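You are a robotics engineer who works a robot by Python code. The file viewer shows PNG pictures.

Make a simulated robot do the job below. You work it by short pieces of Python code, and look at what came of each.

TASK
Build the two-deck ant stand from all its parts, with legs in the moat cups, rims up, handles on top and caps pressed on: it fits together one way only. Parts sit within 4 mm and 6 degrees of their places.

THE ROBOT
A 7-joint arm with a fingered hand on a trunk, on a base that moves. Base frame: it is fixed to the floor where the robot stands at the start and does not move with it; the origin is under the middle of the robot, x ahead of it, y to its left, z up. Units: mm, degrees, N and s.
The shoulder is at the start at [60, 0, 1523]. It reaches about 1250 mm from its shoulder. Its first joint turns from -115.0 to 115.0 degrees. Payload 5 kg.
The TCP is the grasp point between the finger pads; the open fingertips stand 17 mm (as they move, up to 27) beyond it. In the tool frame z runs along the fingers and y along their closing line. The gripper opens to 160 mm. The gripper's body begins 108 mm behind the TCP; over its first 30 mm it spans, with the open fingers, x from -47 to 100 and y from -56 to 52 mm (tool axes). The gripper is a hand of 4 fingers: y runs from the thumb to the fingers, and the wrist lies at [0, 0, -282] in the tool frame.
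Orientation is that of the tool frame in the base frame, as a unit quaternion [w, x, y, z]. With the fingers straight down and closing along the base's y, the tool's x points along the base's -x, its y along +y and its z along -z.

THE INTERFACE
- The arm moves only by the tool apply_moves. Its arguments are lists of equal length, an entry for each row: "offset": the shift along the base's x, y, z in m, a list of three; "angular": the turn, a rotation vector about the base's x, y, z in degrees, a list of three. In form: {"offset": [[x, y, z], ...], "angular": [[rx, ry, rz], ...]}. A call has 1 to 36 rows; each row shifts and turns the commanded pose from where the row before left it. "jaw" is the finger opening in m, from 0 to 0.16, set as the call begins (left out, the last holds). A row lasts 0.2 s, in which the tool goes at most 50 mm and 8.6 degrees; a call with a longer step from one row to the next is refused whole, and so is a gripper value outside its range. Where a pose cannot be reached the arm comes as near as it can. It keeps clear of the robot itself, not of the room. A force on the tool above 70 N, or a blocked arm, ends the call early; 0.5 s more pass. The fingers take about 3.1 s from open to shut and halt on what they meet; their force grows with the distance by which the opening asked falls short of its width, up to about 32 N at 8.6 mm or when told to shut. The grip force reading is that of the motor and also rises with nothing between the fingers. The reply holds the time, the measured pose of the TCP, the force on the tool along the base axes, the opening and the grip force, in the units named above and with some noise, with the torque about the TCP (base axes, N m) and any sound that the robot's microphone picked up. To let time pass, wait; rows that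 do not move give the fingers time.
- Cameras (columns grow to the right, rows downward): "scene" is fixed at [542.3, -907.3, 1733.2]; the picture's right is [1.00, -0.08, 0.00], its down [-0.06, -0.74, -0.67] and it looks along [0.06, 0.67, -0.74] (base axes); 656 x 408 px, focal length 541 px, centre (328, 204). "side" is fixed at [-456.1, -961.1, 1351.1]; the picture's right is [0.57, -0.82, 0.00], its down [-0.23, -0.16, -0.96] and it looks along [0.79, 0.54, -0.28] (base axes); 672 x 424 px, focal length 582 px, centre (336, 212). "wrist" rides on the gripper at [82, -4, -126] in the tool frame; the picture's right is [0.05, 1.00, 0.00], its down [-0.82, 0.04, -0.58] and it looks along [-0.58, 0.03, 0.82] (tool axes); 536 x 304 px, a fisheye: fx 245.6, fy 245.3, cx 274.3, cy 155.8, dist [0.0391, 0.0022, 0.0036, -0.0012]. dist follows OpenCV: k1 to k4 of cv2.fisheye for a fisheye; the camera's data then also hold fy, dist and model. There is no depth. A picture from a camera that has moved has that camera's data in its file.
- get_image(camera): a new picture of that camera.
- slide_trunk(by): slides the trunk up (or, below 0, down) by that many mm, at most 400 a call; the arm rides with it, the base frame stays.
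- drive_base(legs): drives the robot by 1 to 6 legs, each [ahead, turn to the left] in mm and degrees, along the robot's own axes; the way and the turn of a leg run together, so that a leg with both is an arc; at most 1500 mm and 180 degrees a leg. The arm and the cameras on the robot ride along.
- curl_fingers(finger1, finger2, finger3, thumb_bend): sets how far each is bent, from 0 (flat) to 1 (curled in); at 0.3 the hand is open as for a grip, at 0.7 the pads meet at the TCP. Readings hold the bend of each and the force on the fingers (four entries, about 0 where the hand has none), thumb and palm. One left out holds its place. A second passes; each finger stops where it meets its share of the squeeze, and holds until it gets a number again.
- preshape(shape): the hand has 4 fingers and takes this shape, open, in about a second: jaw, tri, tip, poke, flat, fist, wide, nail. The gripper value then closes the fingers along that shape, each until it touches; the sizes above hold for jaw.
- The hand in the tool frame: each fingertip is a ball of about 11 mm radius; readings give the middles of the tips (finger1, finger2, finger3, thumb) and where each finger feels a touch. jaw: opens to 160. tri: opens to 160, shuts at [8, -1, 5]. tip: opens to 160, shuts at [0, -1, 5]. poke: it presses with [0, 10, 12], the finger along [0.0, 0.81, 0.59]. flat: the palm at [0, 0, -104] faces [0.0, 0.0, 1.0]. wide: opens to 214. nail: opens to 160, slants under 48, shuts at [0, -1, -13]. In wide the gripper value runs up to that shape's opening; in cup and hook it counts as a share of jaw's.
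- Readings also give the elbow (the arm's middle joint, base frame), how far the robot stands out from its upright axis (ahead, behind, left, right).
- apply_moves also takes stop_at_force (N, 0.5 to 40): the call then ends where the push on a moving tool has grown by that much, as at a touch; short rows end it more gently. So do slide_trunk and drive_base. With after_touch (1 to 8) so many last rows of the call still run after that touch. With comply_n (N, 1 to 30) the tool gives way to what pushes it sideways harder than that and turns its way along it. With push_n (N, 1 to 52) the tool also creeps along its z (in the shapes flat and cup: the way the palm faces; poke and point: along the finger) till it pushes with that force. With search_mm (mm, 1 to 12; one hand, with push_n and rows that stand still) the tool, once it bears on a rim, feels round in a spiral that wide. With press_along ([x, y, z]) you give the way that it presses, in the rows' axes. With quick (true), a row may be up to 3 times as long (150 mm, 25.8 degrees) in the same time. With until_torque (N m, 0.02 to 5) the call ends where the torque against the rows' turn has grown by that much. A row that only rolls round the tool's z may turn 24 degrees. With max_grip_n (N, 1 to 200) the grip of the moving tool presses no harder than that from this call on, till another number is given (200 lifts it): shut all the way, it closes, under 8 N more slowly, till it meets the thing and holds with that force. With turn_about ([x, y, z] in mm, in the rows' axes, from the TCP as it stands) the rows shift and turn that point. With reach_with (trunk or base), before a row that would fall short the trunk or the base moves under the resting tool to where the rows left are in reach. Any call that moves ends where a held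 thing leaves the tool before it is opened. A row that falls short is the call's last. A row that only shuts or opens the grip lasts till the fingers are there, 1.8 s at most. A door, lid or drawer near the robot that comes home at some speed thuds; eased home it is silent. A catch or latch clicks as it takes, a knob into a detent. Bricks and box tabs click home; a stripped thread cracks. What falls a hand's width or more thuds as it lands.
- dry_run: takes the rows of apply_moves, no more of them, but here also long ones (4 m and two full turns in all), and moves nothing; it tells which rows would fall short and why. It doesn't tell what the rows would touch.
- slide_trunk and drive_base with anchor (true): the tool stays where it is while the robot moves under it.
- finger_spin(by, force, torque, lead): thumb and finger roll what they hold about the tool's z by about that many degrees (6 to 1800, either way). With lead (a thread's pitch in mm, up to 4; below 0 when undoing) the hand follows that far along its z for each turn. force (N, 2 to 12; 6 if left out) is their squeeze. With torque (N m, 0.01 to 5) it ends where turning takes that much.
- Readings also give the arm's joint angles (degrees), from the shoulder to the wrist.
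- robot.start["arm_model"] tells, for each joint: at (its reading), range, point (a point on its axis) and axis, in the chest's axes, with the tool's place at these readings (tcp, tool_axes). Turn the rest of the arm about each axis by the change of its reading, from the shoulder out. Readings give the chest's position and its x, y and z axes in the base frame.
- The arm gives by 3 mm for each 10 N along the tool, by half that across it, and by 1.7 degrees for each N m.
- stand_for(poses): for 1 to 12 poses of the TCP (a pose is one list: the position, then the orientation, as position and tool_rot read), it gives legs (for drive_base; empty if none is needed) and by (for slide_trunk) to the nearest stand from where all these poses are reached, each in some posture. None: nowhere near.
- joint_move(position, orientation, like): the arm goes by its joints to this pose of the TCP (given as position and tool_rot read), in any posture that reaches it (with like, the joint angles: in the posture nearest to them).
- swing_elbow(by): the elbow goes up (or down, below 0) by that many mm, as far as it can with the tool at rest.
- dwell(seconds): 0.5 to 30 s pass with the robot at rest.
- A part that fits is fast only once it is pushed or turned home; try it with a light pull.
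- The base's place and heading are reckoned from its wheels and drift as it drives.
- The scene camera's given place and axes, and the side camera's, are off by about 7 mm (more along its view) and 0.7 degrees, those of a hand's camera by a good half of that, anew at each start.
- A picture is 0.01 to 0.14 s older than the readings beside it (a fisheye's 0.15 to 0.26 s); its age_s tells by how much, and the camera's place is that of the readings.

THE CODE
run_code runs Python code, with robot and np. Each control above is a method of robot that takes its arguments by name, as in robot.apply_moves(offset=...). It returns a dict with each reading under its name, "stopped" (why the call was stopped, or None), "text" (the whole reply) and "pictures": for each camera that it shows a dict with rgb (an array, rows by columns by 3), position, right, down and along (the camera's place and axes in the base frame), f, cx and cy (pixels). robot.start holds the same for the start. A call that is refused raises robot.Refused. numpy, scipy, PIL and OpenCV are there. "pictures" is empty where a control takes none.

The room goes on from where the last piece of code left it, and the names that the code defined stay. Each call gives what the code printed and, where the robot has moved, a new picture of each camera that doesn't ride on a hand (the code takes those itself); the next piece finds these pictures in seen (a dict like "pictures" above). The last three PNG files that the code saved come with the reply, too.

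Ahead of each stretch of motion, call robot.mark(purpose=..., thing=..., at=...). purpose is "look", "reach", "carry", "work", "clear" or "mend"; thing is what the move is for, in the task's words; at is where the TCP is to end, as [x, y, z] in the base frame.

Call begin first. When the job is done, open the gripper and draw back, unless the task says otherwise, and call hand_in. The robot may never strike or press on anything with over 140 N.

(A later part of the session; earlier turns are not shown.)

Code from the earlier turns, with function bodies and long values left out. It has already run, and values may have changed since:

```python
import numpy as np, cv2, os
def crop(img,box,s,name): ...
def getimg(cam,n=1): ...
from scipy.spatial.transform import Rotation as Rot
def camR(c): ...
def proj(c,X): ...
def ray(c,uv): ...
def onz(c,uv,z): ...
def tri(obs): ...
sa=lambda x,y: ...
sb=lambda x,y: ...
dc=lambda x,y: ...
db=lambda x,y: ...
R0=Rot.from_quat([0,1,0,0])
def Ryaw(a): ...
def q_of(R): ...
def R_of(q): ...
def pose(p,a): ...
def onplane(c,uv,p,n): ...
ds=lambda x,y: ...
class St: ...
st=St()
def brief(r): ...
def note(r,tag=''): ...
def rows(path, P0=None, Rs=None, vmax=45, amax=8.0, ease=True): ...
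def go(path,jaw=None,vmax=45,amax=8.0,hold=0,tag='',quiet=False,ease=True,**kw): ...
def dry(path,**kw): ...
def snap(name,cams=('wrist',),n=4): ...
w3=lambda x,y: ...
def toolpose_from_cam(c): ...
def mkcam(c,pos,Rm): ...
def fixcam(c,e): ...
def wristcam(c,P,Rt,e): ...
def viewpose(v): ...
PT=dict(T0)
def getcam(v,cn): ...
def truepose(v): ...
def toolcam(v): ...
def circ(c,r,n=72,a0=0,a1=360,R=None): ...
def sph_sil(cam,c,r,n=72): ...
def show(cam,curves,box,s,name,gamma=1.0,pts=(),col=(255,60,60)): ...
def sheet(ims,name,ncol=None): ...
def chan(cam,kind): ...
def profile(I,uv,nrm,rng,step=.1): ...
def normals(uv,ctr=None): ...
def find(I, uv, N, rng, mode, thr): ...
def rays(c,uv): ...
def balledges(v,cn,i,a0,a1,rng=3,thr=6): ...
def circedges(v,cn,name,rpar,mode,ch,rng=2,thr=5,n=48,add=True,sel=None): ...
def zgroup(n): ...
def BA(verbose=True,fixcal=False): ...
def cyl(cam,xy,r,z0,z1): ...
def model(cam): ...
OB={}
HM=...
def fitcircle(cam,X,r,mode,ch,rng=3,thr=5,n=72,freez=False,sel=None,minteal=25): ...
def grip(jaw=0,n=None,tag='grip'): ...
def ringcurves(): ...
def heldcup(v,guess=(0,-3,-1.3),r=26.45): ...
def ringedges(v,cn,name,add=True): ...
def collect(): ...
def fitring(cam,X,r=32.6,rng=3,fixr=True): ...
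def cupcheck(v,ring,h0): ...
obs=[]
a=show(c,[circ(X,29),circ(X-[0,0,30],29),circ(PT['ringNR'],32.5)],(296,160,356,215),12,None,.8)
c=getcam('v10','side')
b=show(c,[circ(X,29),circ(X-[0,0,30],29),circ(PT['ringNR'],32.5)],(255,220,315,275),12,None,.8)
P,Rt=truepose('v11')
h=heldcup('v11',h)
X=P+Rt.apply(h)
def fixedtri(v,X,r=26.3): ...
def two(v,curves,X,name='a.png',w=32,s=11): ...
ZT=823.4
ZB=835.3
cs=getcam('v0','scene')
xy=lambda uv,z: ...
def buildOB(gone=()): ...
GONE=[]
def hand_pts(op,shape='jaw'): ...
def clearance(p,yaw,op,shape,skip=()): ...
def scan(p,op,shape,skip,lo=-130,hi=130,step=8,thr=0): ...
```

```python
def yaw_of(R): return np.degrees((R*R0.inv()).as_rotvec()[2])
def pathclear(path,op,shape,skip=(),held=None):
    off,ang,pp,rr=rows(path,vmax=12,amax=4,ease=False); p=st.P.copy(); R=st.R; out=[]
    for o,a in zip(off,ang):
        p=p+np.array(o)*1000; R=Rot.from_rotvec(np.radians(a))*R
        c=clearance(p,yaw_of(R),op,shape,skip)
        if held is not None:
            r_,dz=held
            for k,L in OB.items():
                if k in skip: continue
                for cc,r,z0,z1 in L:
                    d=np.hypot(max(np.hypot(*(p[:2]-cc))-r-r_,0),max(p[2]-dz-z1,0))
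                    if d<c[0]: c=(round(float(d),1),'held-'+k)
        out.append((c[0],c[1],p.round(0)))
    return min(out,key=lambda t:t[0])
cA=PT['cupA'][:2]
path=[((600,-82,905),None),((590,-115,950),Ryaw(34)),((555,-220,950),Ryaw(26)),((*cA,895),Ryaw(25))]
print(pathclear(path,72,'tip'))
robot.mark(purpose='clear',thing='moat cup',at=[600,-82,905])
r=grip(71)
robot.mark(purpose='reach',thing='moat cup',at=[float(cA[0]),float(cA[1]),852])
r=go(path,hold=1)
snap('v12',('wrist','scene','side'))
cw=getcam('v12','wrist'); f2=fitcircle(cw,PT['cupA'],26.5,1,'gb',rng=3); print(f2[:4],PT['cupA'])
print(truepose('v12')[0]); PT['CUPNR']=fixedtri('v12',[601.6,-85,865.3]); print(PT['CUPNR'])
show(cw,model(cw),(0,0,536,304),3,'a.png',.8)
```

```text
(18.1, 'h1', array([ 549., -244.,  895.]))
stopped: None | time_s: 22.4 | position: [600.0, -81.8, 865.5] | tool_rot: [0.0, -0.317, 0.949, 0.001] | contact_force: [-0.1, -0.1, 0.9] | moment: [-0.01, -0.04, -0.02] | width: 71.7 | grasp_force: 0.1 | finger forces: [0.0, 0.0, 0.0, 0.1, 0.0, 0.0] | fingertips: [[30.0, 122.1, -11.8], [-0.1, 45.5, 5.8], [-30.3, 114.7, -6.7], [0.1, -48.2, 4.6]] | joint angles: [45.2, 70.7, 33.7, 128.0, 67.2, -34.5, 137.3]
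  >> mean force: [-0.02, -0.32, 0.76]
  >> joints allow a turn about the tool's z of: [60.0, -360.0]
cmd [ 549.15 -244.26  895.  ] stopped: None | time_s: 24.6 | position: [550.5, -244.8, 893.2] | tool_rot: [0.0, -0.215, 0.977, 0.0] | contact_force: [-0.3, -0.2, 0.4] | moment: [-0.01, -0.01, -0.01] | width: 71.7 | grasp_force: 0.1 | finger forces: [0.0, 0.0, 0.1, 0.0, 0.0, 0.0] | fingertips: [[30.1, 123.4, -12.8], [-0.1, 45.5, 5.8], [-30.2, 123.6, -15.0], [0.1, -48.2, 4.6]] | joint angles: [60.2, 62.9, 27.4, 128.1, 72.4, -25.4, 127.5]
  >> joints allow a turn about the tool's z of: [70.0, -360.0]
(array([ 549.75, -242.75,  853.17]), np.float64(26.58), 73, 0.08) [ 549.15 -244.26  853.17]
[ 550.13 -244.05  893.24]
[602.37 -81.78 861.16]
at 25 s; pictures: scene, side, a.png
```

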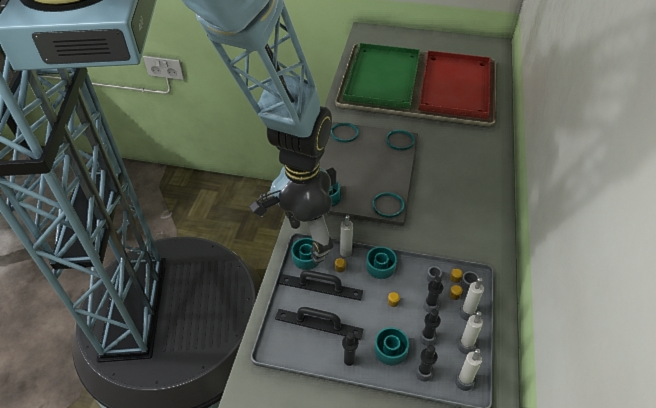

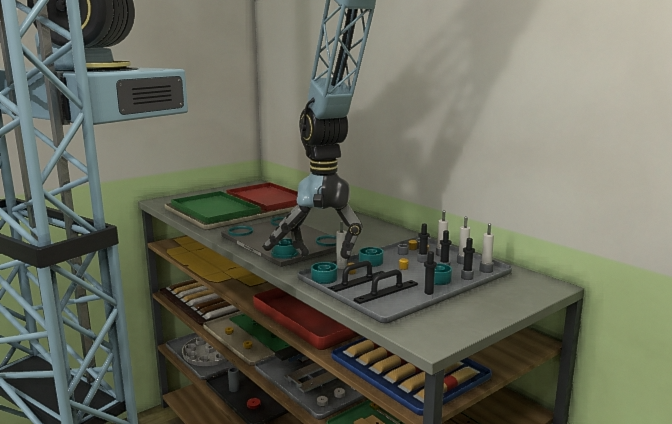

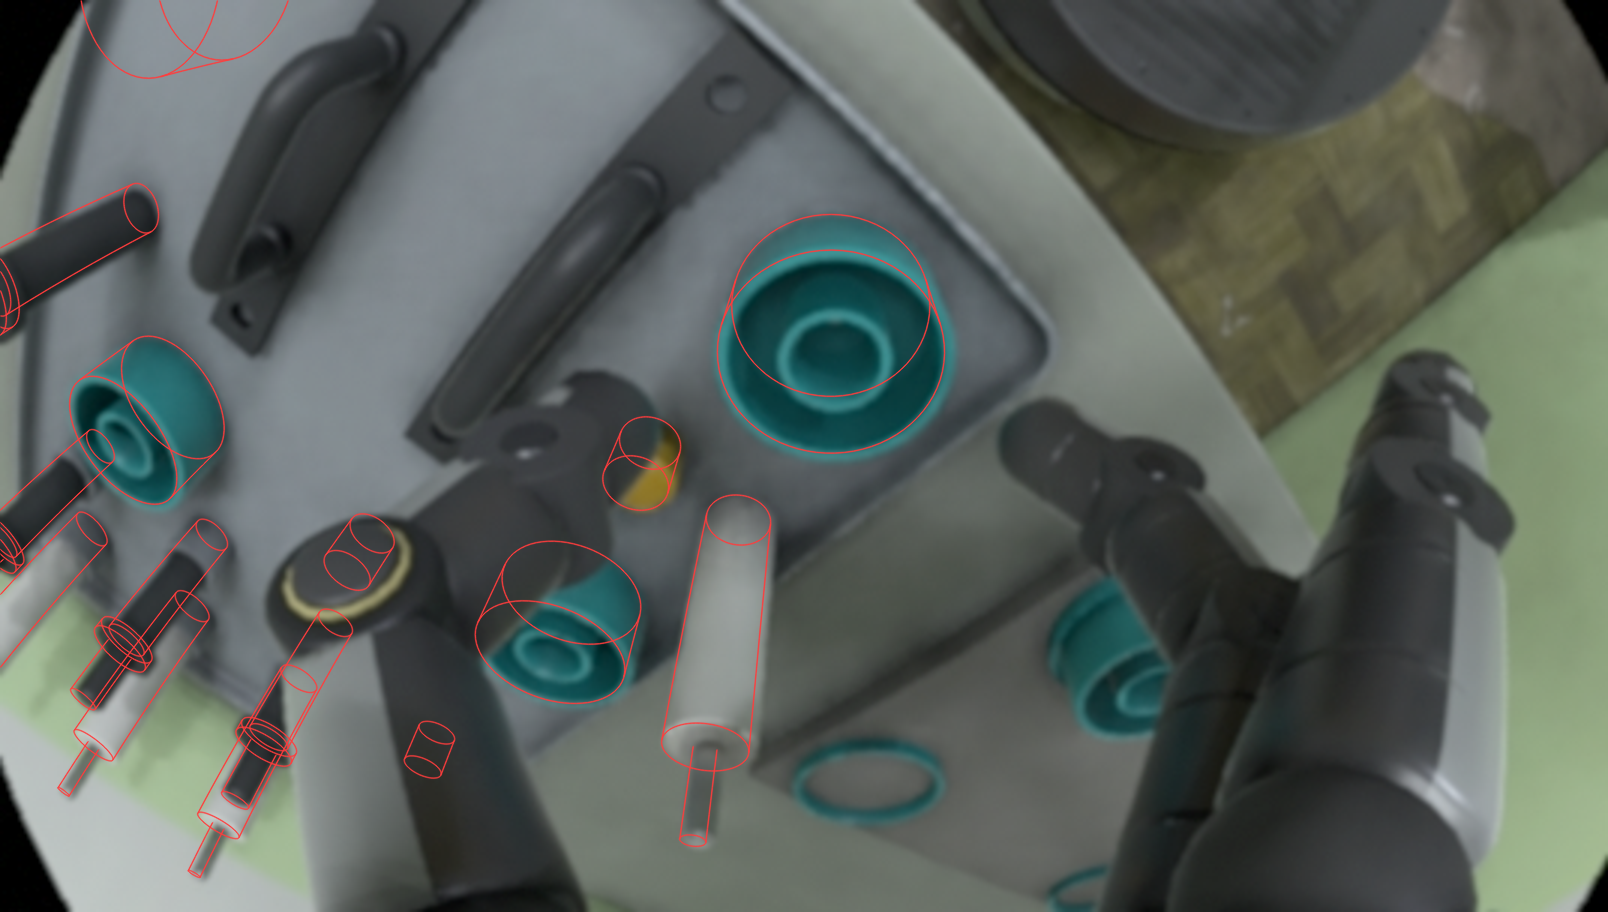

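```python
r=go([((548.7,-243.0,853),None)],vmax=22)
r=grip(0,14)
if 50<r['width']<60:
    GONE.append('cupA'); buildOB(GONE); OB['CUPNR']=[(np.array([601.6,-85]),29.3,ZB,865.5)]
    t=PT['ringNL'][:2]-Ryaw(25).apply([0,-1,0])[:2]
    path=[((548.7,-243,895),None),((556,-205,925),None),((645,80,925),None),((*t,905),None),((*t,882),None)]
    print(pathclear(path,55,'tip',held=(30,30),skip=['tray','h1']))
    robot.mark(purpose='carry',thing='moat cup',at=[float(t[0]),float(t[1]),865])
    r=go(path,hold=1)
    snap('v13',('wrist','scene','side'))
    P,Rt=truepose('v13'); h=heldcup('v13',(0,-1,-1)); X=P+Rt.apply(h); print('hand',X,'fixed',fixedtri('v13',X),'ring',PT['ringNL'])
    print(fitring(getcam('v13','wrist'),PT['ringNL'],32.5)[:4])
    two('v13',[circ(X,29)],X); show(getcam('v13','wrist'),[circ(PT['ringNL'],32.5)],(0,0,536,304),3,'b.png',.8)
```

```text
cmd [ 548.7 -243.   853. ] stopped: None | time_s: 25.4 | position: [547.9, -243.4, 850.9] | tool_rot: [0.0, -0.217, 0.976, 0.001] | contact_force: [-0.8, 0.2, -0.2] | moment: [-0.02, 0.01, -0.01] | width: 71.7 | grasp_force: 0.0 | finger forces: [0.0, 0.0, 0.0, 0.0, 0.0, 0.1] | fingertips: [[30.1, 123.4, -12.8], [-0.1, 45.5, 5.8], [-30.2, 123.6, -15.0], [0.1, -48.2, 4.6]] | joint angles: [60.5, 68.7, 26.9, 125.3, 66.5, -27.3, 131.1]
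  >> joints allow a turn about the tool's z of: [70.0, -360.0]
stopped: None | time_s: 26.9 | position: [547.7, -243.9, 852.4] | tool_rot: [0.001, -0.216, 0.976, 0.0] | contact_force: [0.0, -0.1, -0.4] | moment: [0.04, -0.02, -0.01] | width: 54.6 | grasp_force: 13.9 | finger forces: [0.0, 12.7, 0.1, 0.0, 12.7, 0.0] | fingertips: [[29.0, 108.8, -2.4], [0.0, 37.1, 5.9], [-30.0, 113.6, -5.9], [0.3, -40.4, 3.8]] | joint angles: [60.6, 68.6, 26.9, 125.4, 66.3, -27.4, 131.3]
  >> mean force: [-0.33, -0.23, -0.12]
  >> touch: [-, [1.1, 29.7, 5.1], -, [-1.1, -30.7, 4.7]]
  >> joints allow a turn about the tool's z of: [70.0, -360.0]
(29.5, 'held-CUPNR', array([ 579., -132.,  925.]))
cmd [663.16 125.81 882.  ] stopped: None | time_s: 29.9 | position: [663.4, 125.5, 881.4] | tool_rot: [0.001, -0.216, 0.976, 0.0] | contact_force: [0.3, -0.3, 0.2] | moment: [0.02, -0.02, 0.02] | width: 54.6 | grasp_force: 14.4 | finger forces: [0.0, 12.8, 0.0, 0.0, 12.7, 0.1] | fingertips: [[29.4, 101.4, 2.0], [0.0, 37.1, 5.9], [-30.2, 96.9, 4.0], [0.3, -40.4, 3.8]] | joint angles: [26.5, 75.6, 45.0, 120.2, 79.4, -44.2, 157.3]
  >> touch: [-, [1.1, 29.3, 6.0], -, [-1.1, -30.6, 3.5]]
  >> joints allow a turn about the tool's z of: [20.0, -330.0]
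held: rim [-1.43  0.1  -1.  ] (np.float64(26.9), 73, 0.07) free z [-0.03  0.02 -3.05] boss [-1.77  0.04 -1.  ] (np.float64(11.59), 61, 0.12)
hand [665.18 126.34 882.21] fixed [662.32 124.49 883.69] ring [663.58 124.9  839.41]
(array([666.53, 126.81, 839.41]), np.float64(33.29), 43, 0.07)
at 30 s; pictures: scene, side, a.png, b.png
```

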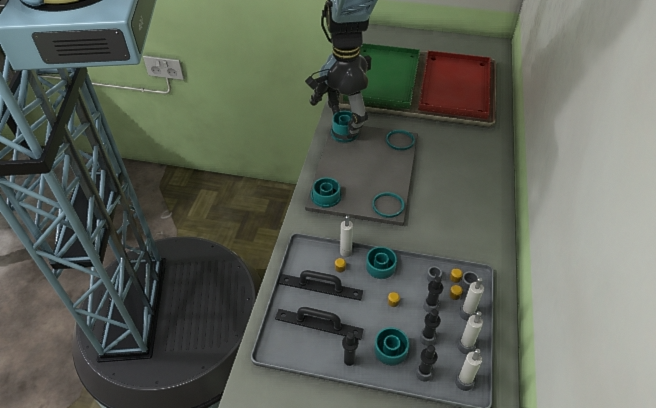

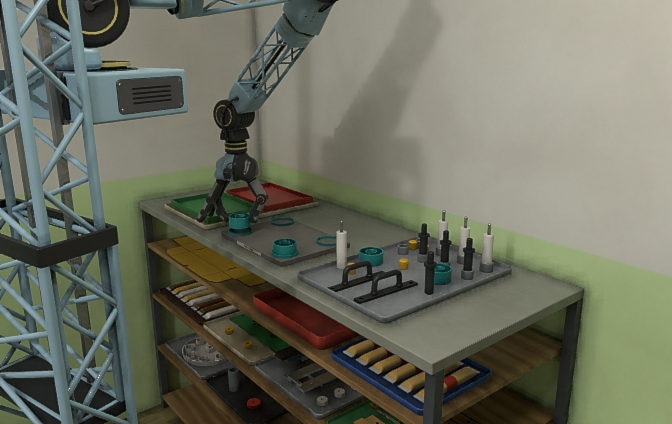

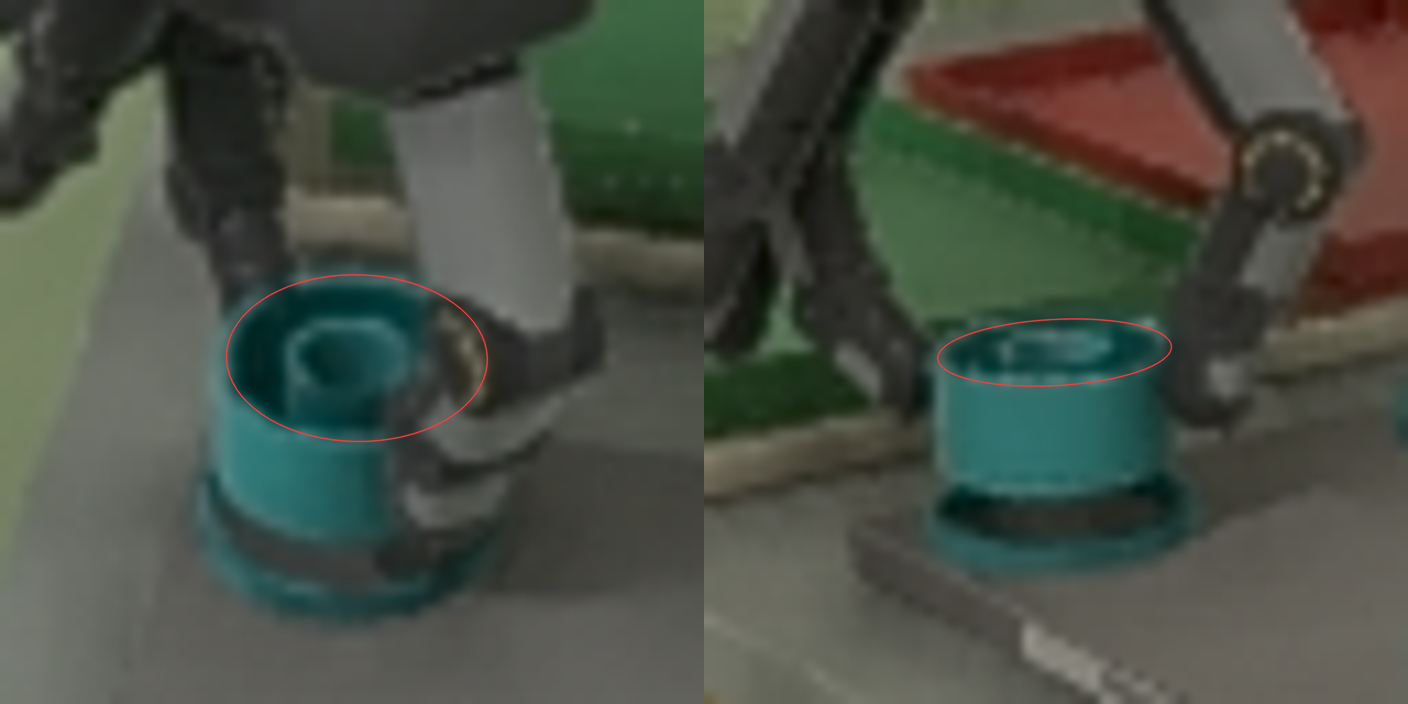

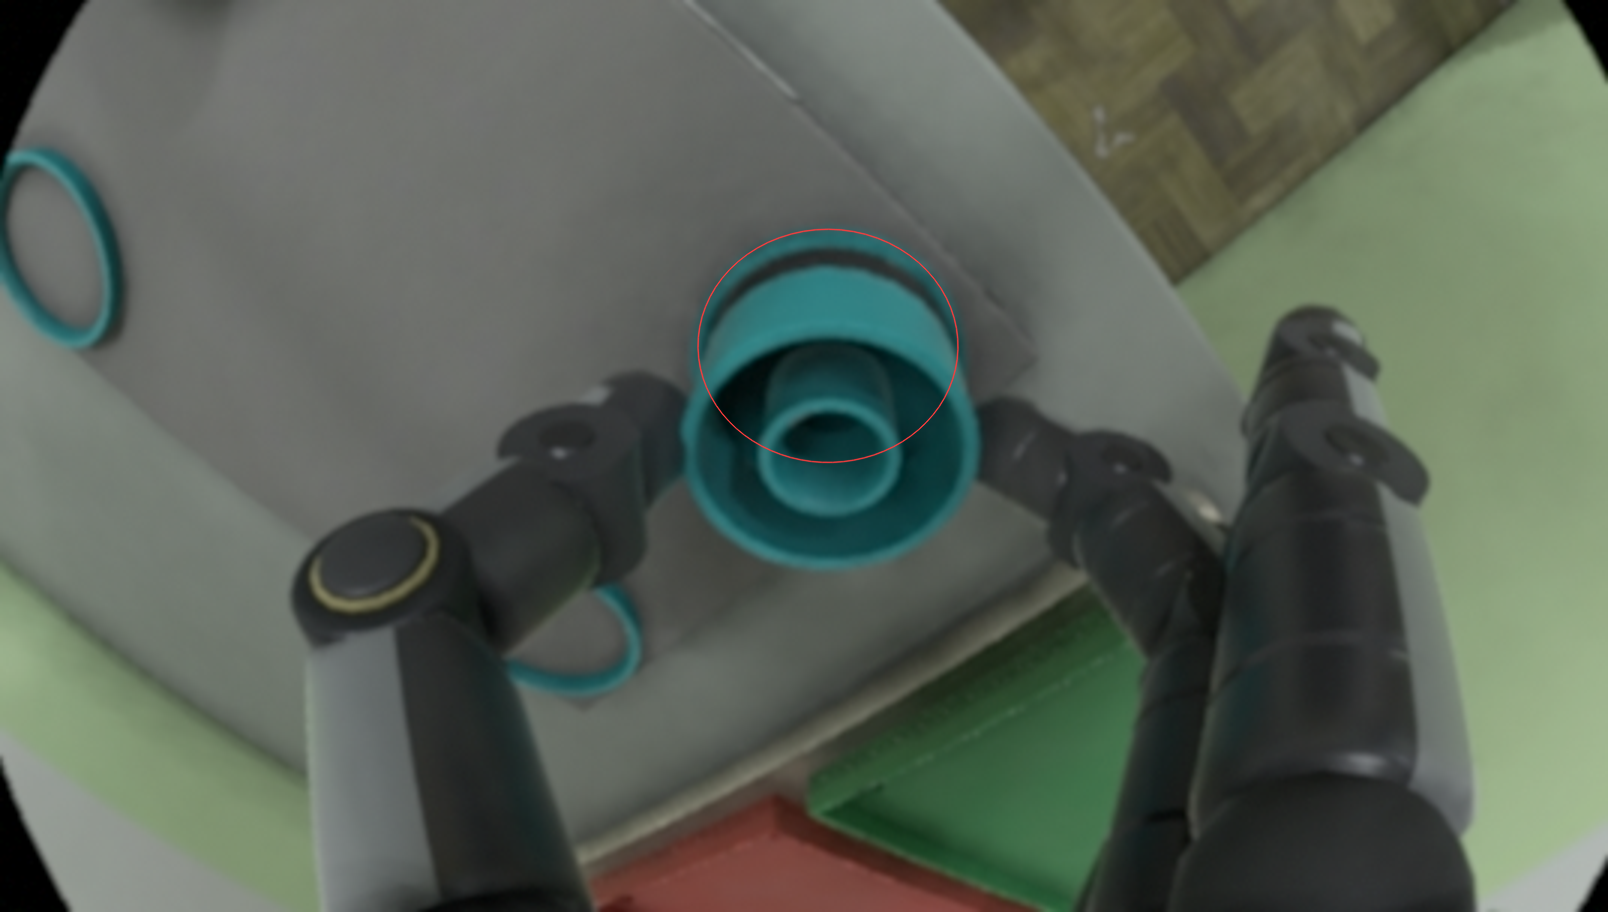

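```python
r=go([(st.P+[0.9,0.3,-6],None),(st.P+[0.9,0.3,-24],None)],vmax=4,ease=False,stop_at_force=3)
snap('v14',('wrist','scene','side'))
P,Rt=truepose('v14'); h=heldcup('v14',(0,0,-3)); X=P+Rt.apply(h); print('hand',X,'fixed',fixedtri('v14',X),'ring',PT['ringNL'])
PT['CUPNR']=fixedtri('v14',[601.6,-85,865.3]); print(PT['CUPNR'])
two('v14',[],X)
for k in ['cupB','cupD']:
    for sh in('tip','jaw'): scan([*PT[k][:2],851.5],72,sh,[k],lo=-60,hi=300,thr=0,step=4)
```

```text
cmd [665.7 126.1 862.4] stopped: stopped in row 7: the force on the tool changed by as much as was asked; the commanded pose now lies on the row's line, as far along as the tool got | time_s: 31.9 | position: [665.7, 126.1, 862.4] | tool_rot: [0.001, -0.215, 0.977, 0.0] | contact_force: [-0.2, -0.9, 3.4] | moment: [0.03, 0.01, 0.02] | width: 54.6 | grasp_force: 14.2 | finger forces: [0.0, 13.6, 0.1, 0.0, 13.6, 0.1] | fingertips: [[29.4, 101.4, 2.0], [0.0, 37.1, 5.9], [-30.2, 96.9, 4.0], [0.3, -40.4, 3.8]] | joint angles: [25.9, 77.3, 43.9, 118.8, 77.7, -43.7, 157.9]
  >> touch: [-, [0.5, 29.7, 6.4], -, [-1.1, -29.8, 4.2]]
  >> joints allow a turn about the tool's z of: [20.0, -360.0]
  >> stopped in row 7: the force on the tool changed by as much as was asked; the commanded pose now lies on the row's line, as far along as the tool got
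held: rim [-0.32  0.24 -3.  ] (np.float64(26.56), 73, 0.07) free z [ 0.04  0.22 -3.51] boss [-0.7   0.22 -3.  ] (np.float64(11.52), 54, 0.07)
hand [665.68 125.63 865.56] fixed [662.99 123.97 865.74] ring [663.58 124.9  839.41]
[601.87 -85.05 865.45]
tip ['cupB'] [(-60, 2.4, 'tray'), (-56, 1.5, 'tray'), (-28, 0.5, 'tray'), (-24, 1.1, 'tray'), (-20, 1.4, 'tray'), (-16, 1.4, 'tray'), (-12, 1.4, 'tray'), (-8, 1.3, 'tray'), (-4, 0.8, 'tray'), (148, 0.8, 'tray'), (152, 0.9, 'tray'), (156, 1.1, 'tray'), (160, 1.1, 'tray'), (180, 0.6, 'capB'), (184, 0.8, 'tray'), (188, 0.8, 'tray'), (284, 3.6, 'holdL'), (288, 7.9, 'tray'), (292, 3.9, 'tray'), (296, 2.2, 'tray')]
jaw ['cupB'] [(-60, 3.5, 'tray'), (-56, 1.5, 'tray'), (-16, 1.3, 'tray'), (100, 0.6, 'postF'), (104, 5.0, 'postF'), (108, 4.8, 'capA'), (112, 3.6, 'capA'), (116, 3.2, 'capA'), (120, 0.7, 'tray'), (140, 0.8, 'tray'), (144, 0.8, 'tray'), (148, 0.8, 'tray'), (152, 0.9, 'tray'), (156, 1.1, 'tray'), (160, 1.1, 'tray'), (164, 1.2, 'tray'), (168, 1.2, 'tray'), (172, 1.1, 'tray'), (176, 1.0, 'tray'), (180, 0.9, 'tray'), (184, 0.8, 'tray'), (188, 0.8, 'tray'), (208, 0.2, 'tray'), (212, 2.8, 'tray'), (216, 2.2, 'postF'), (260, 3.0, 'tray'), (264, 1.0, 'tray'), (280, 0.8, 'tray'), (284, 2.0, 'tray'), (288, 2.7, 'tray'), (292, 3.4, 'tray'), (296, 4.2, 'tray')]
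tip ['cupD'] [(-16, 1.6, 'capB'), (-12, 8.4, 'capB'), (-8, 4.2, 'capB'), (20, 2.0, 'leg3'), (140, 1.9, 'legF'), (144, 2.2, 'tray'), (148, 2.4, 'tray'), (152, 3.5, 'tray'), (156, 5.1, 'tray'), (160, 6.8, 'tray'), (164, 7.9, 'tray'), (168, 6.3, 'tray'), (172, 4.6, 'tray'), (176, 3.1, 'tray'), (180, 2.3, 'tray'), (184, 2.2, 'leg3')]
jaw ['cupD'] [(-24, 3.1, 'hL2'), (-20, 6.7, 'hL2'), (-16, 10.4, 'hL2'), (-12, 14.2, 'hL2'), (-8, 18.1, 'hL2'), (-4, 15.4, 'h2'), (0, 12.6, 'h2'), (4, 10.1, 'h2'), (8, 7.8, 'h2'), (12, 5.0, 'h2'), (16, 3.6, 'h2'), (20, 2.0, 'leg3'), (148, 4.0, 'legF'), (152, 8.1, 'legF'), (156, 12.0, 'legF'), (160, 14.7, 'hL3'), (164, 10.9, 'hL3'), (168, 7.1, 'hL3'), (172, 3.4, 'hL3')]
at 32 s; pictures: scene, side, a.png
```

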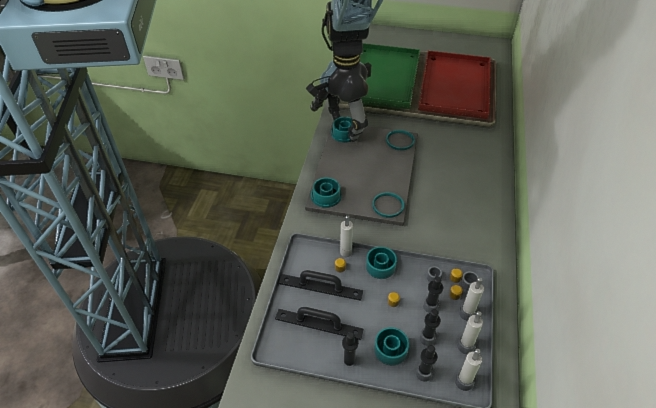

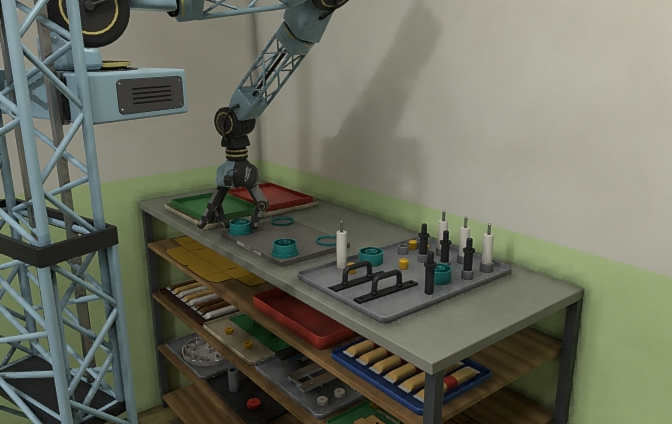

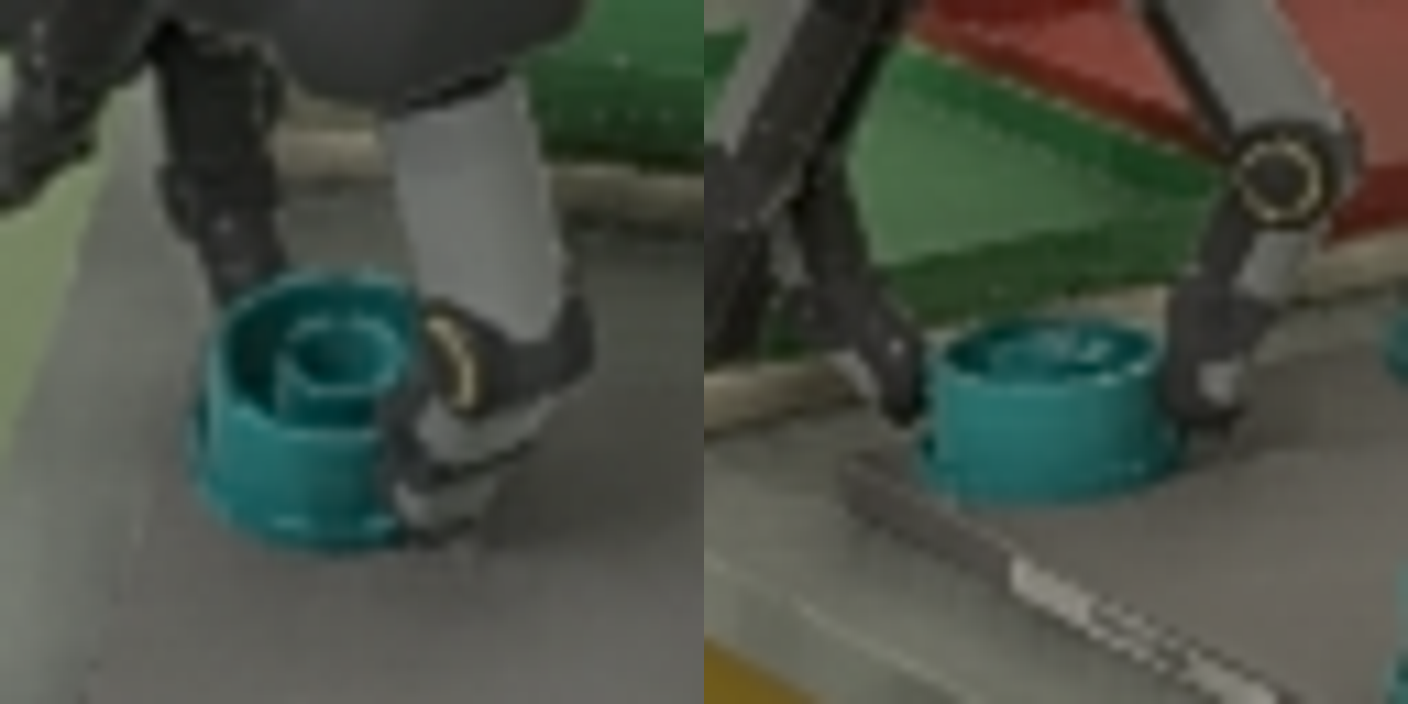

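```python
PT['CUPNL']=np.array([663.0,124.0,865.5])
EXTRA={}
def rebuild():
    buildOB(GONE); OB.update(EXTRA)
EXTRA['CUPNR']=[(PT['CUPNR'][:2],29.3,ZB,865.5)]; EXTRA['CUPNL']=[(PT['CUPNL'][:2],29.3,ZB,865.5)]
for d in 'gr':
    cn=[PT[d+i][:2] for i in '1234']; EXTRA['deck'+d]=[(cn[i]+(cn[(i+1)%4]-cn[i])*t,2,ZT,849.5) for i in range(4) for t in np.linspace(0,1,50)]
rebuild()
cB=PT['cupB'][:2]
path=[((665.5,126,905),None),((680,70,945),Ryaw(20)),((704,-150,968),Ryaw(-5)),((701,-265,962),Ryaw(-15)),((*cB,935),Ryaw(-16)),((*cB,895),None)]
print(pathclear(path,72,'tip',skip=['CUPNL'])); dry(path)
robot.mark(purpose='clear',thing='moat cup',at=[665,126,905])
r=grip(71)
robot.mark(purpose='reach',thing='moat cup',at=[float(cB[0]),float(cB[1]),853])
r=go(path,hold=1)
snap('v15',('wrist','scene','side'))
cw=getcam('v15','wrist'); f2=fitcircle(cw,PT['cupB'],26.5,1,'gb',rng=3); g=fitcircle(cw,f2[0],26.55,1,'gb',rng=2,freez=True); print(f2[:4],g[0],PT['cupB'])
print(truepose('v15')[0]); PT['CUPNL']=fixedtri('v15',PT['CUPNL']); print(PT['CUPNL'])
show(cw,model(cw),(0,0,536,304),3,'a.png',.8)
```

```text
(29.3, 'cupB', array([ 698., -278.,  895.]))
14 rows: every row is in reach
fingertips at the last pose, as now bent (base frame): [[696.0, -172.0, 893.0], [707.0, -243.0, 889.0], [752.0, -193.0, 891.0], [685.0, -317.0, 891.0]]
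stopped: None | time_s: 33.5 | position: [665.7, 126.2, 862.1] | tool_rot: [0.001, -0.215, 0.977, 0.0] | contact_force: [-0.2, 0.2, -0.2] | moment: [0.01, 0.01, -0.01] | width: 71.1 | grasp_force: 0.1 | finger forces: [0.0, 0.1, 0.1, 0.0, 0.0, 0.1] | fingertips: [[30.7, 122.6, -13.1], [0.2, 45.7, 5.6], [-29.7, 123.3, -15.3], [0.0, -47.5, 3.8]] | joint angles: [25.9, 77.3, 43.9, 118.8, 77.7, -43.7, 157.9]
  >> mean force: [0.44, -0.18, 0.59]
  >> joints allow a turn about the tool's z of: [20.0, -360.0]
cmd [ 697.79 -278.29  895.  ] stopped: None | time_s: 37.0 | position: [696.6, -277.8, 894.6] | tool_rot: [0.001, 0.14, 0.99, 0.001] | contact_force: [-0.1, -0.7, 0.2] | moment: [-0.01, -0.01, 0.05] | width: 71.1 | grasp_force: 0.1 | finger forces: [0.0, 0.1, 0.0, 0.0, 0.1, 0.0] | fingertips: [[29.8, 123.4, -15.7], [0.2, 45.7, 5.6], [-29.7, 123.3, -15.3], [0.0, -47.5, 3.8]] | joint angles: [60.6, 70.2, 39.3, 108.9, 98.0, -36.9, 141.1]
  >> joints allow a turn about the tool's z of: [30.0, -310.0]
(array([ 698.15, -278.22,  853.28]), np.float64(26.55), 73, 0.08) [ 698.14 -278.22  853.3 ] [ 697.79 -278.29  853.28]
[ 696.78 -278.35  894.82]
[662.86 123.88 865.99]
at 37 s; pictures: scene, side, a.png
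```

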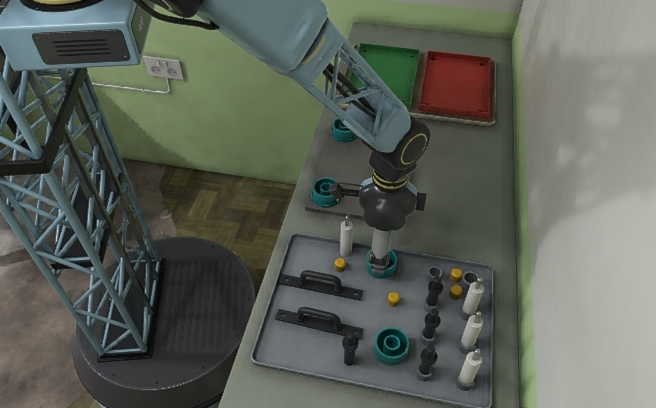

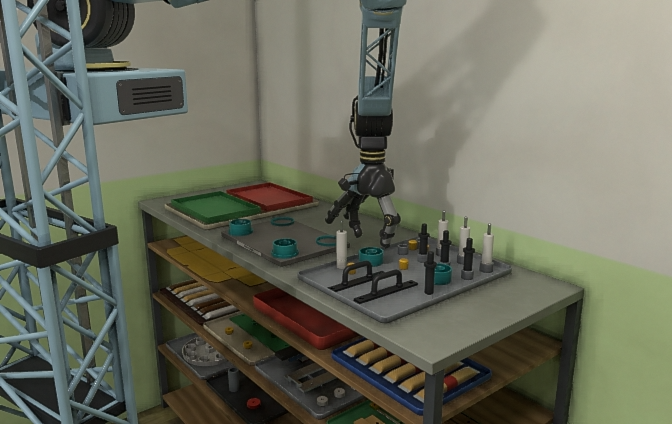

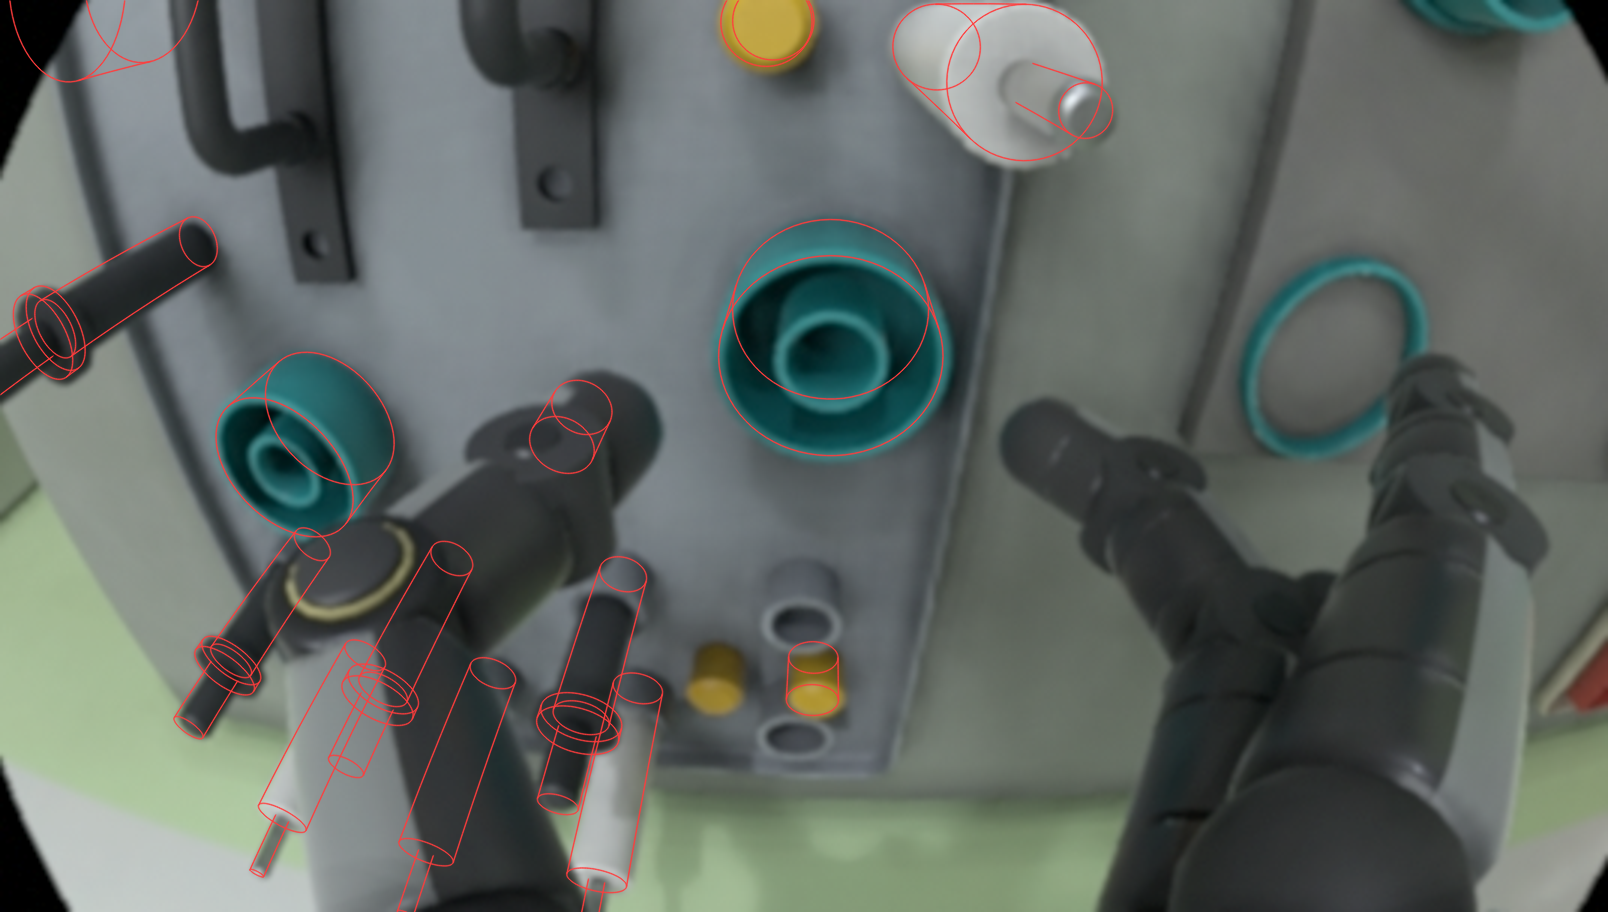

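```python
r=go([((698.8,-278.4,853.7),None)],vmax=22)
r=grip(0,14)
if 50<r['width']<60:
    GONE.append('cupB'); rebuild()
    t=PT['ringFR'][:2]-Ryaw(-16).apply([0,-0.5,0])[:2]
    path=[((698.8,-278.4,890),None),((706,-250,903),None),((730,-150,903),None),((*t,895),None),((*t,882),None)]
    print(pathclear(path,55,'tip',held=(30,30),skip=['tray']))
    robot.mark(purpose='carry',thing='moat cup',at=[float(t[0]),float(t[1]),865])
    r=go(path,hold=1,vmax=35)
    snap('v16',('wrist','scene','side'))
    P,Rt=truepose('v16'); h=heldcup('v16',(0,-1,-1)); X=P+Rt.apply(h); print('hand',X,'fixed',fixedtri('v16',X),'ring',PT['ringFR'])
    print(fitring(getcam('v16','wrist'),PT['ringFR'],32.5)[:4])
    two('v16',[circ(X,29)],X); show(getcam('v16','wrist'),[circ(PT['ringFR'],32.5)],(0,0,536,304),3,'b.png',.8)
```

```text
cmd [ 698.8 -278.4  853.7] stopped: None | time_s: 37.9 | position: [697.5, -278.9, 853.2] | tool_rot: [0.001, 0.14, 0.99, 0.001] | contact_force: [-0.1, 0.1, -0.3] | moment: [-0.02, -0.02, -0.02] | width: 71.1 | grasp_force: 0.0 | finger forces: [0.0, 0.1, 0.1, 0.1, 0.0, 0.0] | fingertips: [[29.8, 123.4, -15.7], [0.2, 45.7, 5.6], [-29.7, 123.3, -15.3], [0.0, -47.5, 3.8]] | joint angles: [59.1, 74.1, 37.2, 106.2, 94.8, -35.6, 142.9]
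  >> joints allow a turn about the tool's z of: [30.0, -310.0]
stopped: None | time_s: 39.4 | position: [697.1, -277.6, 852.7] | tool_rot: [0.001, 0.14, 0.99, 0.001] | contact_force: [0.4, 2.1, -0.7] | moment: [0.02, 0.01, -0.04] | width: 55.1 | grasp_force: 14.0 | finger forces: [0.0, 9.9, 0.0, 0.1, 8.2, 0.0] | fingertips: [[29.9, 120.3, -9.9], [-0.4, 42.5, 6.5], [-30.4, 120.9, -12.2], [0.2, -35.2, 3.9]] | joint angles: [59.1, 74.1, 37.2, 106.3, 94.8, -35.5, 143.0]
  >> mean force: [-0.06, 0.5, -0.16]
  >> touch: [-, [0.9, 36.3, 7.8], -, [1.2, -24.2, 4.2]]
  >> joints allow a turn about the tool's z of: [30.0, -310.0]
(31.1, 'capB', array([ 699., -278.,  865.]))
cmd [ 735.75 -124.5   882.  ] stopped: None | time_s: 41.5 | position: [733.0, -124.0, 883.8] | tool_rot: [0.0, 0.14, 0.99, 0.0] | contact_force: [0.4, 0.1, -0.3] | moment: [0.01, 0.0, -0.01] | width: 54.2 | grasp_force: 13.7 | finger forces: [0.0, 13.0, 0.0, 0.0, 12.9, 0.0] | fingertips: [[29.7, 95.5, 3.8], [-0.4, 42.5, 6.5], [-30.2, 96.0, 4.4], [0.2, -35.2, 3.9]] | joint angles: [46.6, 72.0, 40.4, 110.9, 92.8, -38.1, 160.9]
  >> touch: [-, [-0.3, 34.0, 6.1], -, [1.4, -25.9, 3.8]]
  >> joints allow a turn about the tool's z of: [10.0, -330.0]
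held: rim [-0.81  5.34 -1.  ] (np.float64(26.56), 69, 0.16) free z [-0.45  5.31 -1.53] boss [-1.09  5.41 -1.  ] (np.float64(11.41), 73, 0.08)
hand [ 736.44 -119.61  883.95] fixed [ 734.99 -120.29  884.06] ring [ 735.61 -124.98  839.36]
(array([ 738.29, -125.71,  839.36]), np.float64(33.16), 43, 0.07)
at 42 s; pictures: scene, side, a.png, b.png
```

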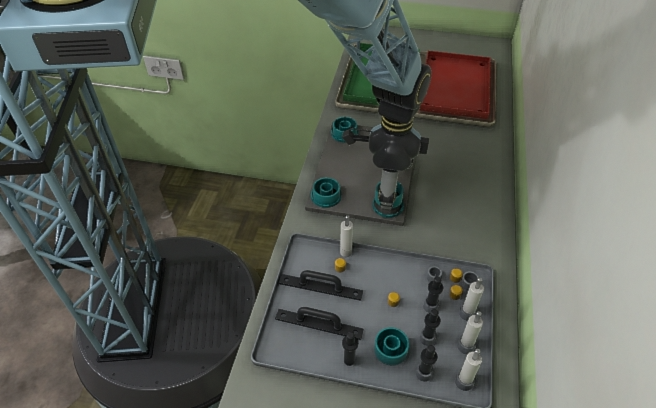

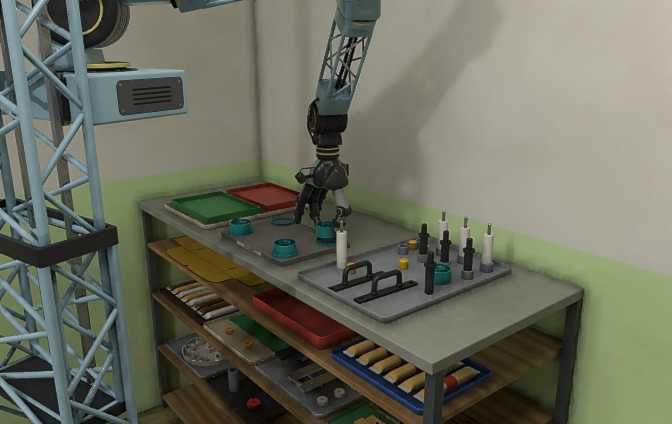

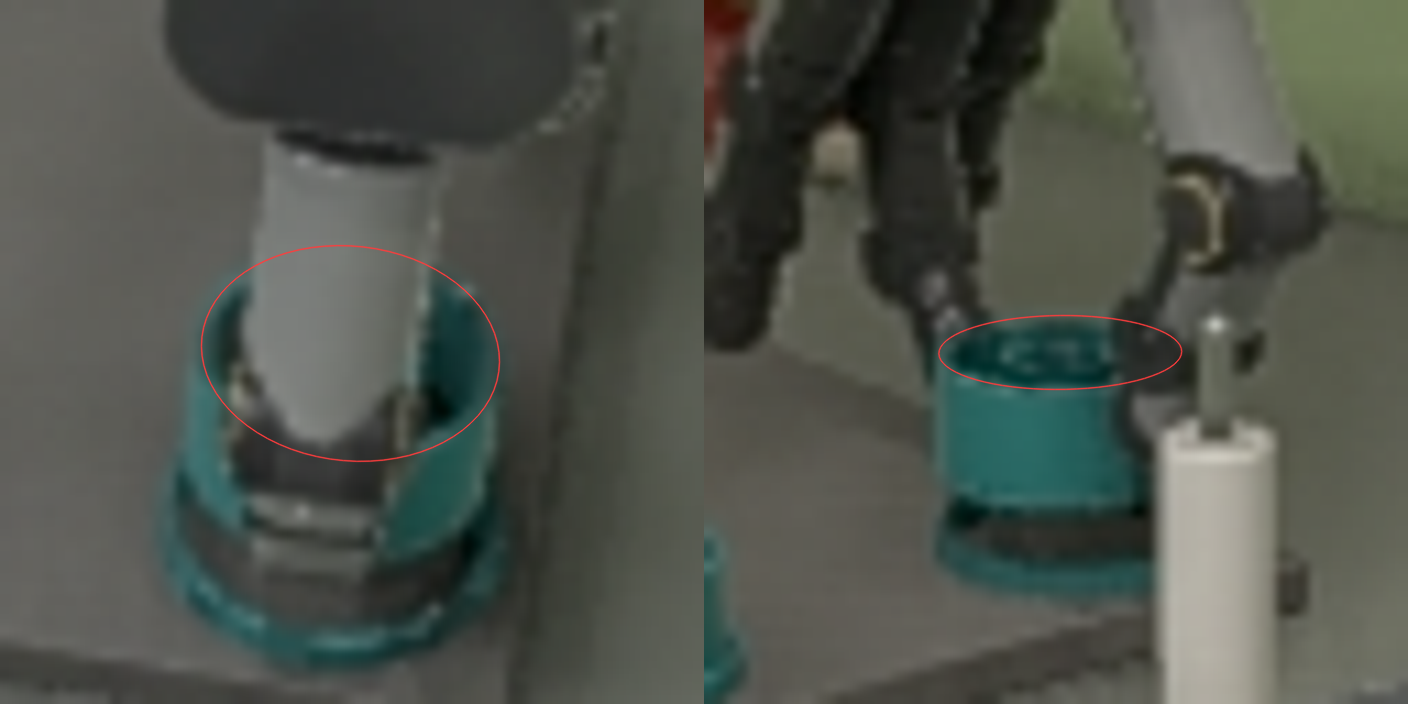

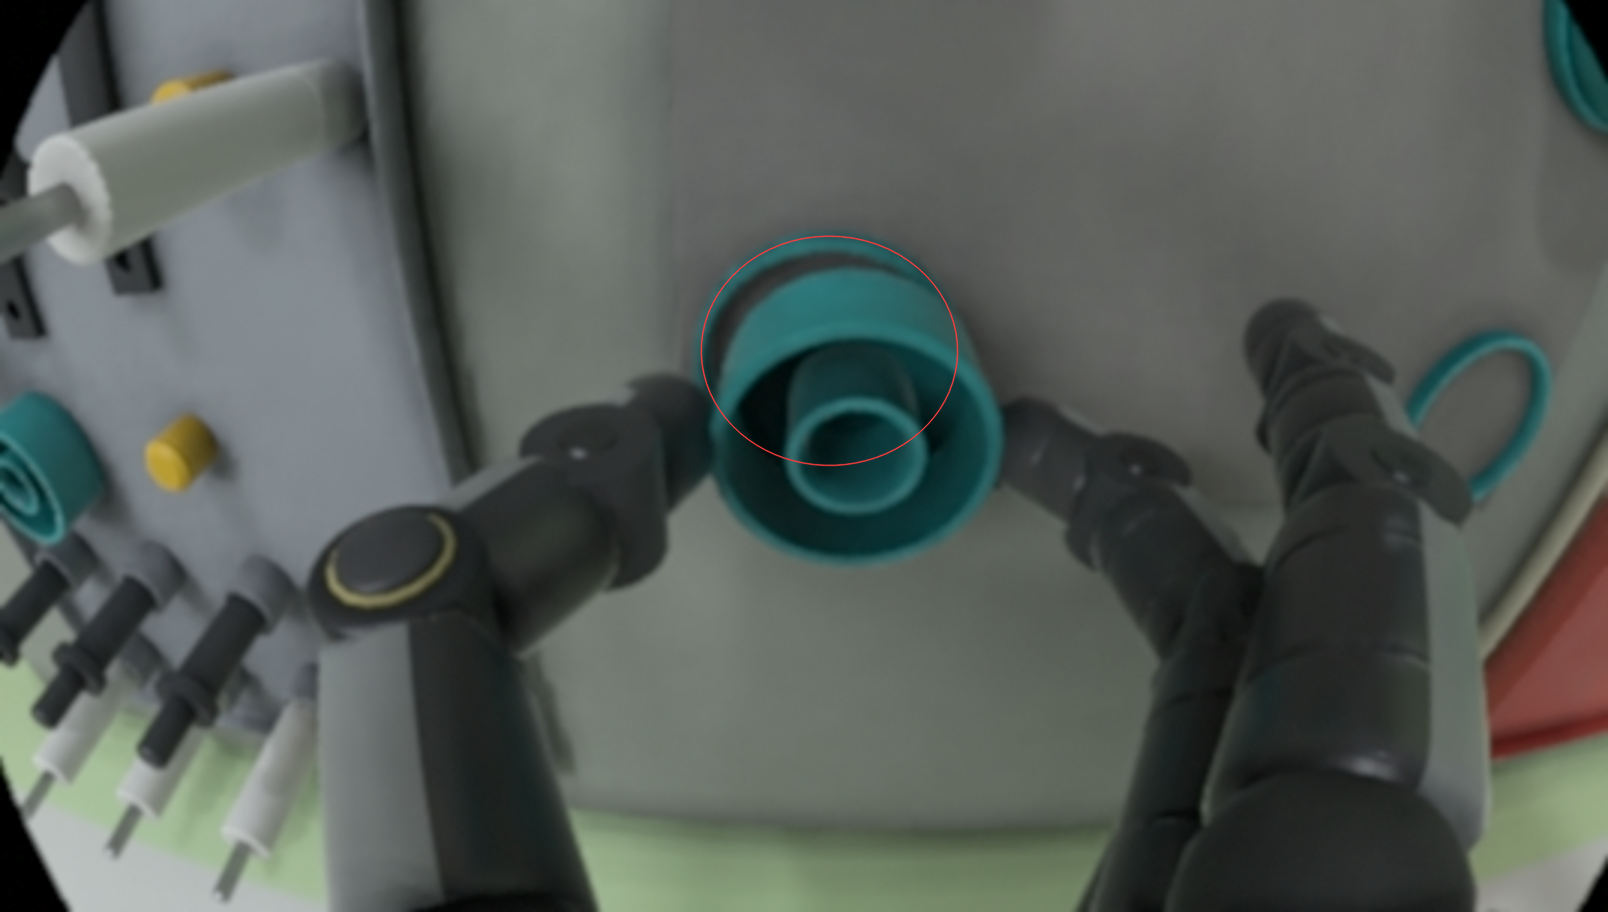

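```python
r=go([(st.P+[0.1,-5.2,-5],None),(st.P+[0.1,-5.2,-24],None)],vmax=4,ease=False,stop_at_force=3)
snap('v17',('wrist','scene','side'))
P,Rt=truepose('v17'); h=heldcup('v17',(0,5,-1.5)); X=P+Rt.apply(h); print('hand',X,'fixed',fixedtri('v17',X),'ring',PT['ringFR'])
two('v17',[],X); show(getcam('v17','wrist'),[],(180,50,370,210),5,'b.png',.8)
EXTRA['CUPFR']=[(PT['ringFR'][:2],29.3,ZB,865.5)]; rebuild()
scan([*PT['ringFL'][:2],862],72,'tip',[],lo=-30,hi=300,thr=2,step=8)
```

```text
cmd [ 735.2 -129.7  868.8] stopped: stopped in row 6: the force on the tool changed by as much as was asked; the commanded pose now lies on the row's line, as far along as the tool got | time_s: 43.2 | position: [735.2, -129.7, 868.8] | tool_rot: [0.001, 0.14, 0.99, 0.001] | contact_force: [-0.3, 0.1, -0.1] | moment: [0.04, -0.02, 0.0] | width: 54.2 | grasp_force: 14.1 | finger forces: [0.0, 13.1, 0.0, 0.1, 12.8, 0.0] | fingertips: [[29.7, 95.5, 3.8], [-0.4, 42.5, 6.5], [-30.2, 96.0, 4.4], [0.2, -35.2, 3.9]] | joint angles: [46.4, 73.1, 39.4, 109.9, 92.0, -37.3, 160.7]
  >> touch: [-, [-0.2, 34.6, 5.7], -, [1.4, -24.8, 4.4]]
  >> joints allow a turn about the tool's z of: [60.0, -330.0]
  >> stopped in row 6: the force on the tool changed by as much as was asked; the commanded pose now lies on the row's line, as far along as the tool got
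held: rim [-0.45  5.28 -1.5 ] (np.float64(26.33), 72, 0.18) free z [-0.83  5.33 -0.93] boss [-0.74  5.33 -1.5 ] (np.float64(11.28), 73, 0.15)
hand [ 737.58 -125.26  870.76] fixed [ 736.74 -122.54  869.2 ] ring [ 735.61 -124.98  839.36]
tip [] [(-30, 17.9, 'deckg'), (-22, 18.0, 'deckr'), (-14, 16.8, 'deckr'), (-6, 18.0, 'deckg'), (2, 18.0, 'deckg'), (10, 19.1, 'deckg'), (18, 21.7, 'deckg'), (26, 26.5, 'deckg'), (34, 19.7, 'CUPNL'), (42, 4.7, 'CUPNL'), (106, 4.7, 'CUPNL'), (114, 19.6, 'CUPNL'), (122, 33.3, 'CUPNL'), (130, 46.5, 'CUPNL'), (138, 58.0, 'CUPFR'), (146, 52.2, 'CUPFR'), (154, 52.1, 'CUPFR'), (162, 57.7, 'CUPFR'), (170, 53.7, 'CUPFR'), (178, 51.4, 'CUPFR'), (186, 55.0, 'CUPFR'), (194, 63.8, 'CUPFR'), (202, 73.5, 'CUPNL'), (210, 67.0, 'CUPNL'), (218, 61.0, 'CUPNL'), (226, 55.7, 'CUPNL'), (234, 51.5, 'CUPNL'), (242, 48.5, 'CUPNL'), (250, 47.0, 'CUPNL'), (258, 47.0, 'CUPNL'), (266, 48.5, 'CUPNL'), (274, 51.5, 'CUPNL'), (282, 44.1, 'deckr'), (290, 33.4, 'deckr'), (298, 25.3, 'deckr')]
at 43 s; pictures: scene, side, a.png, b.png
```

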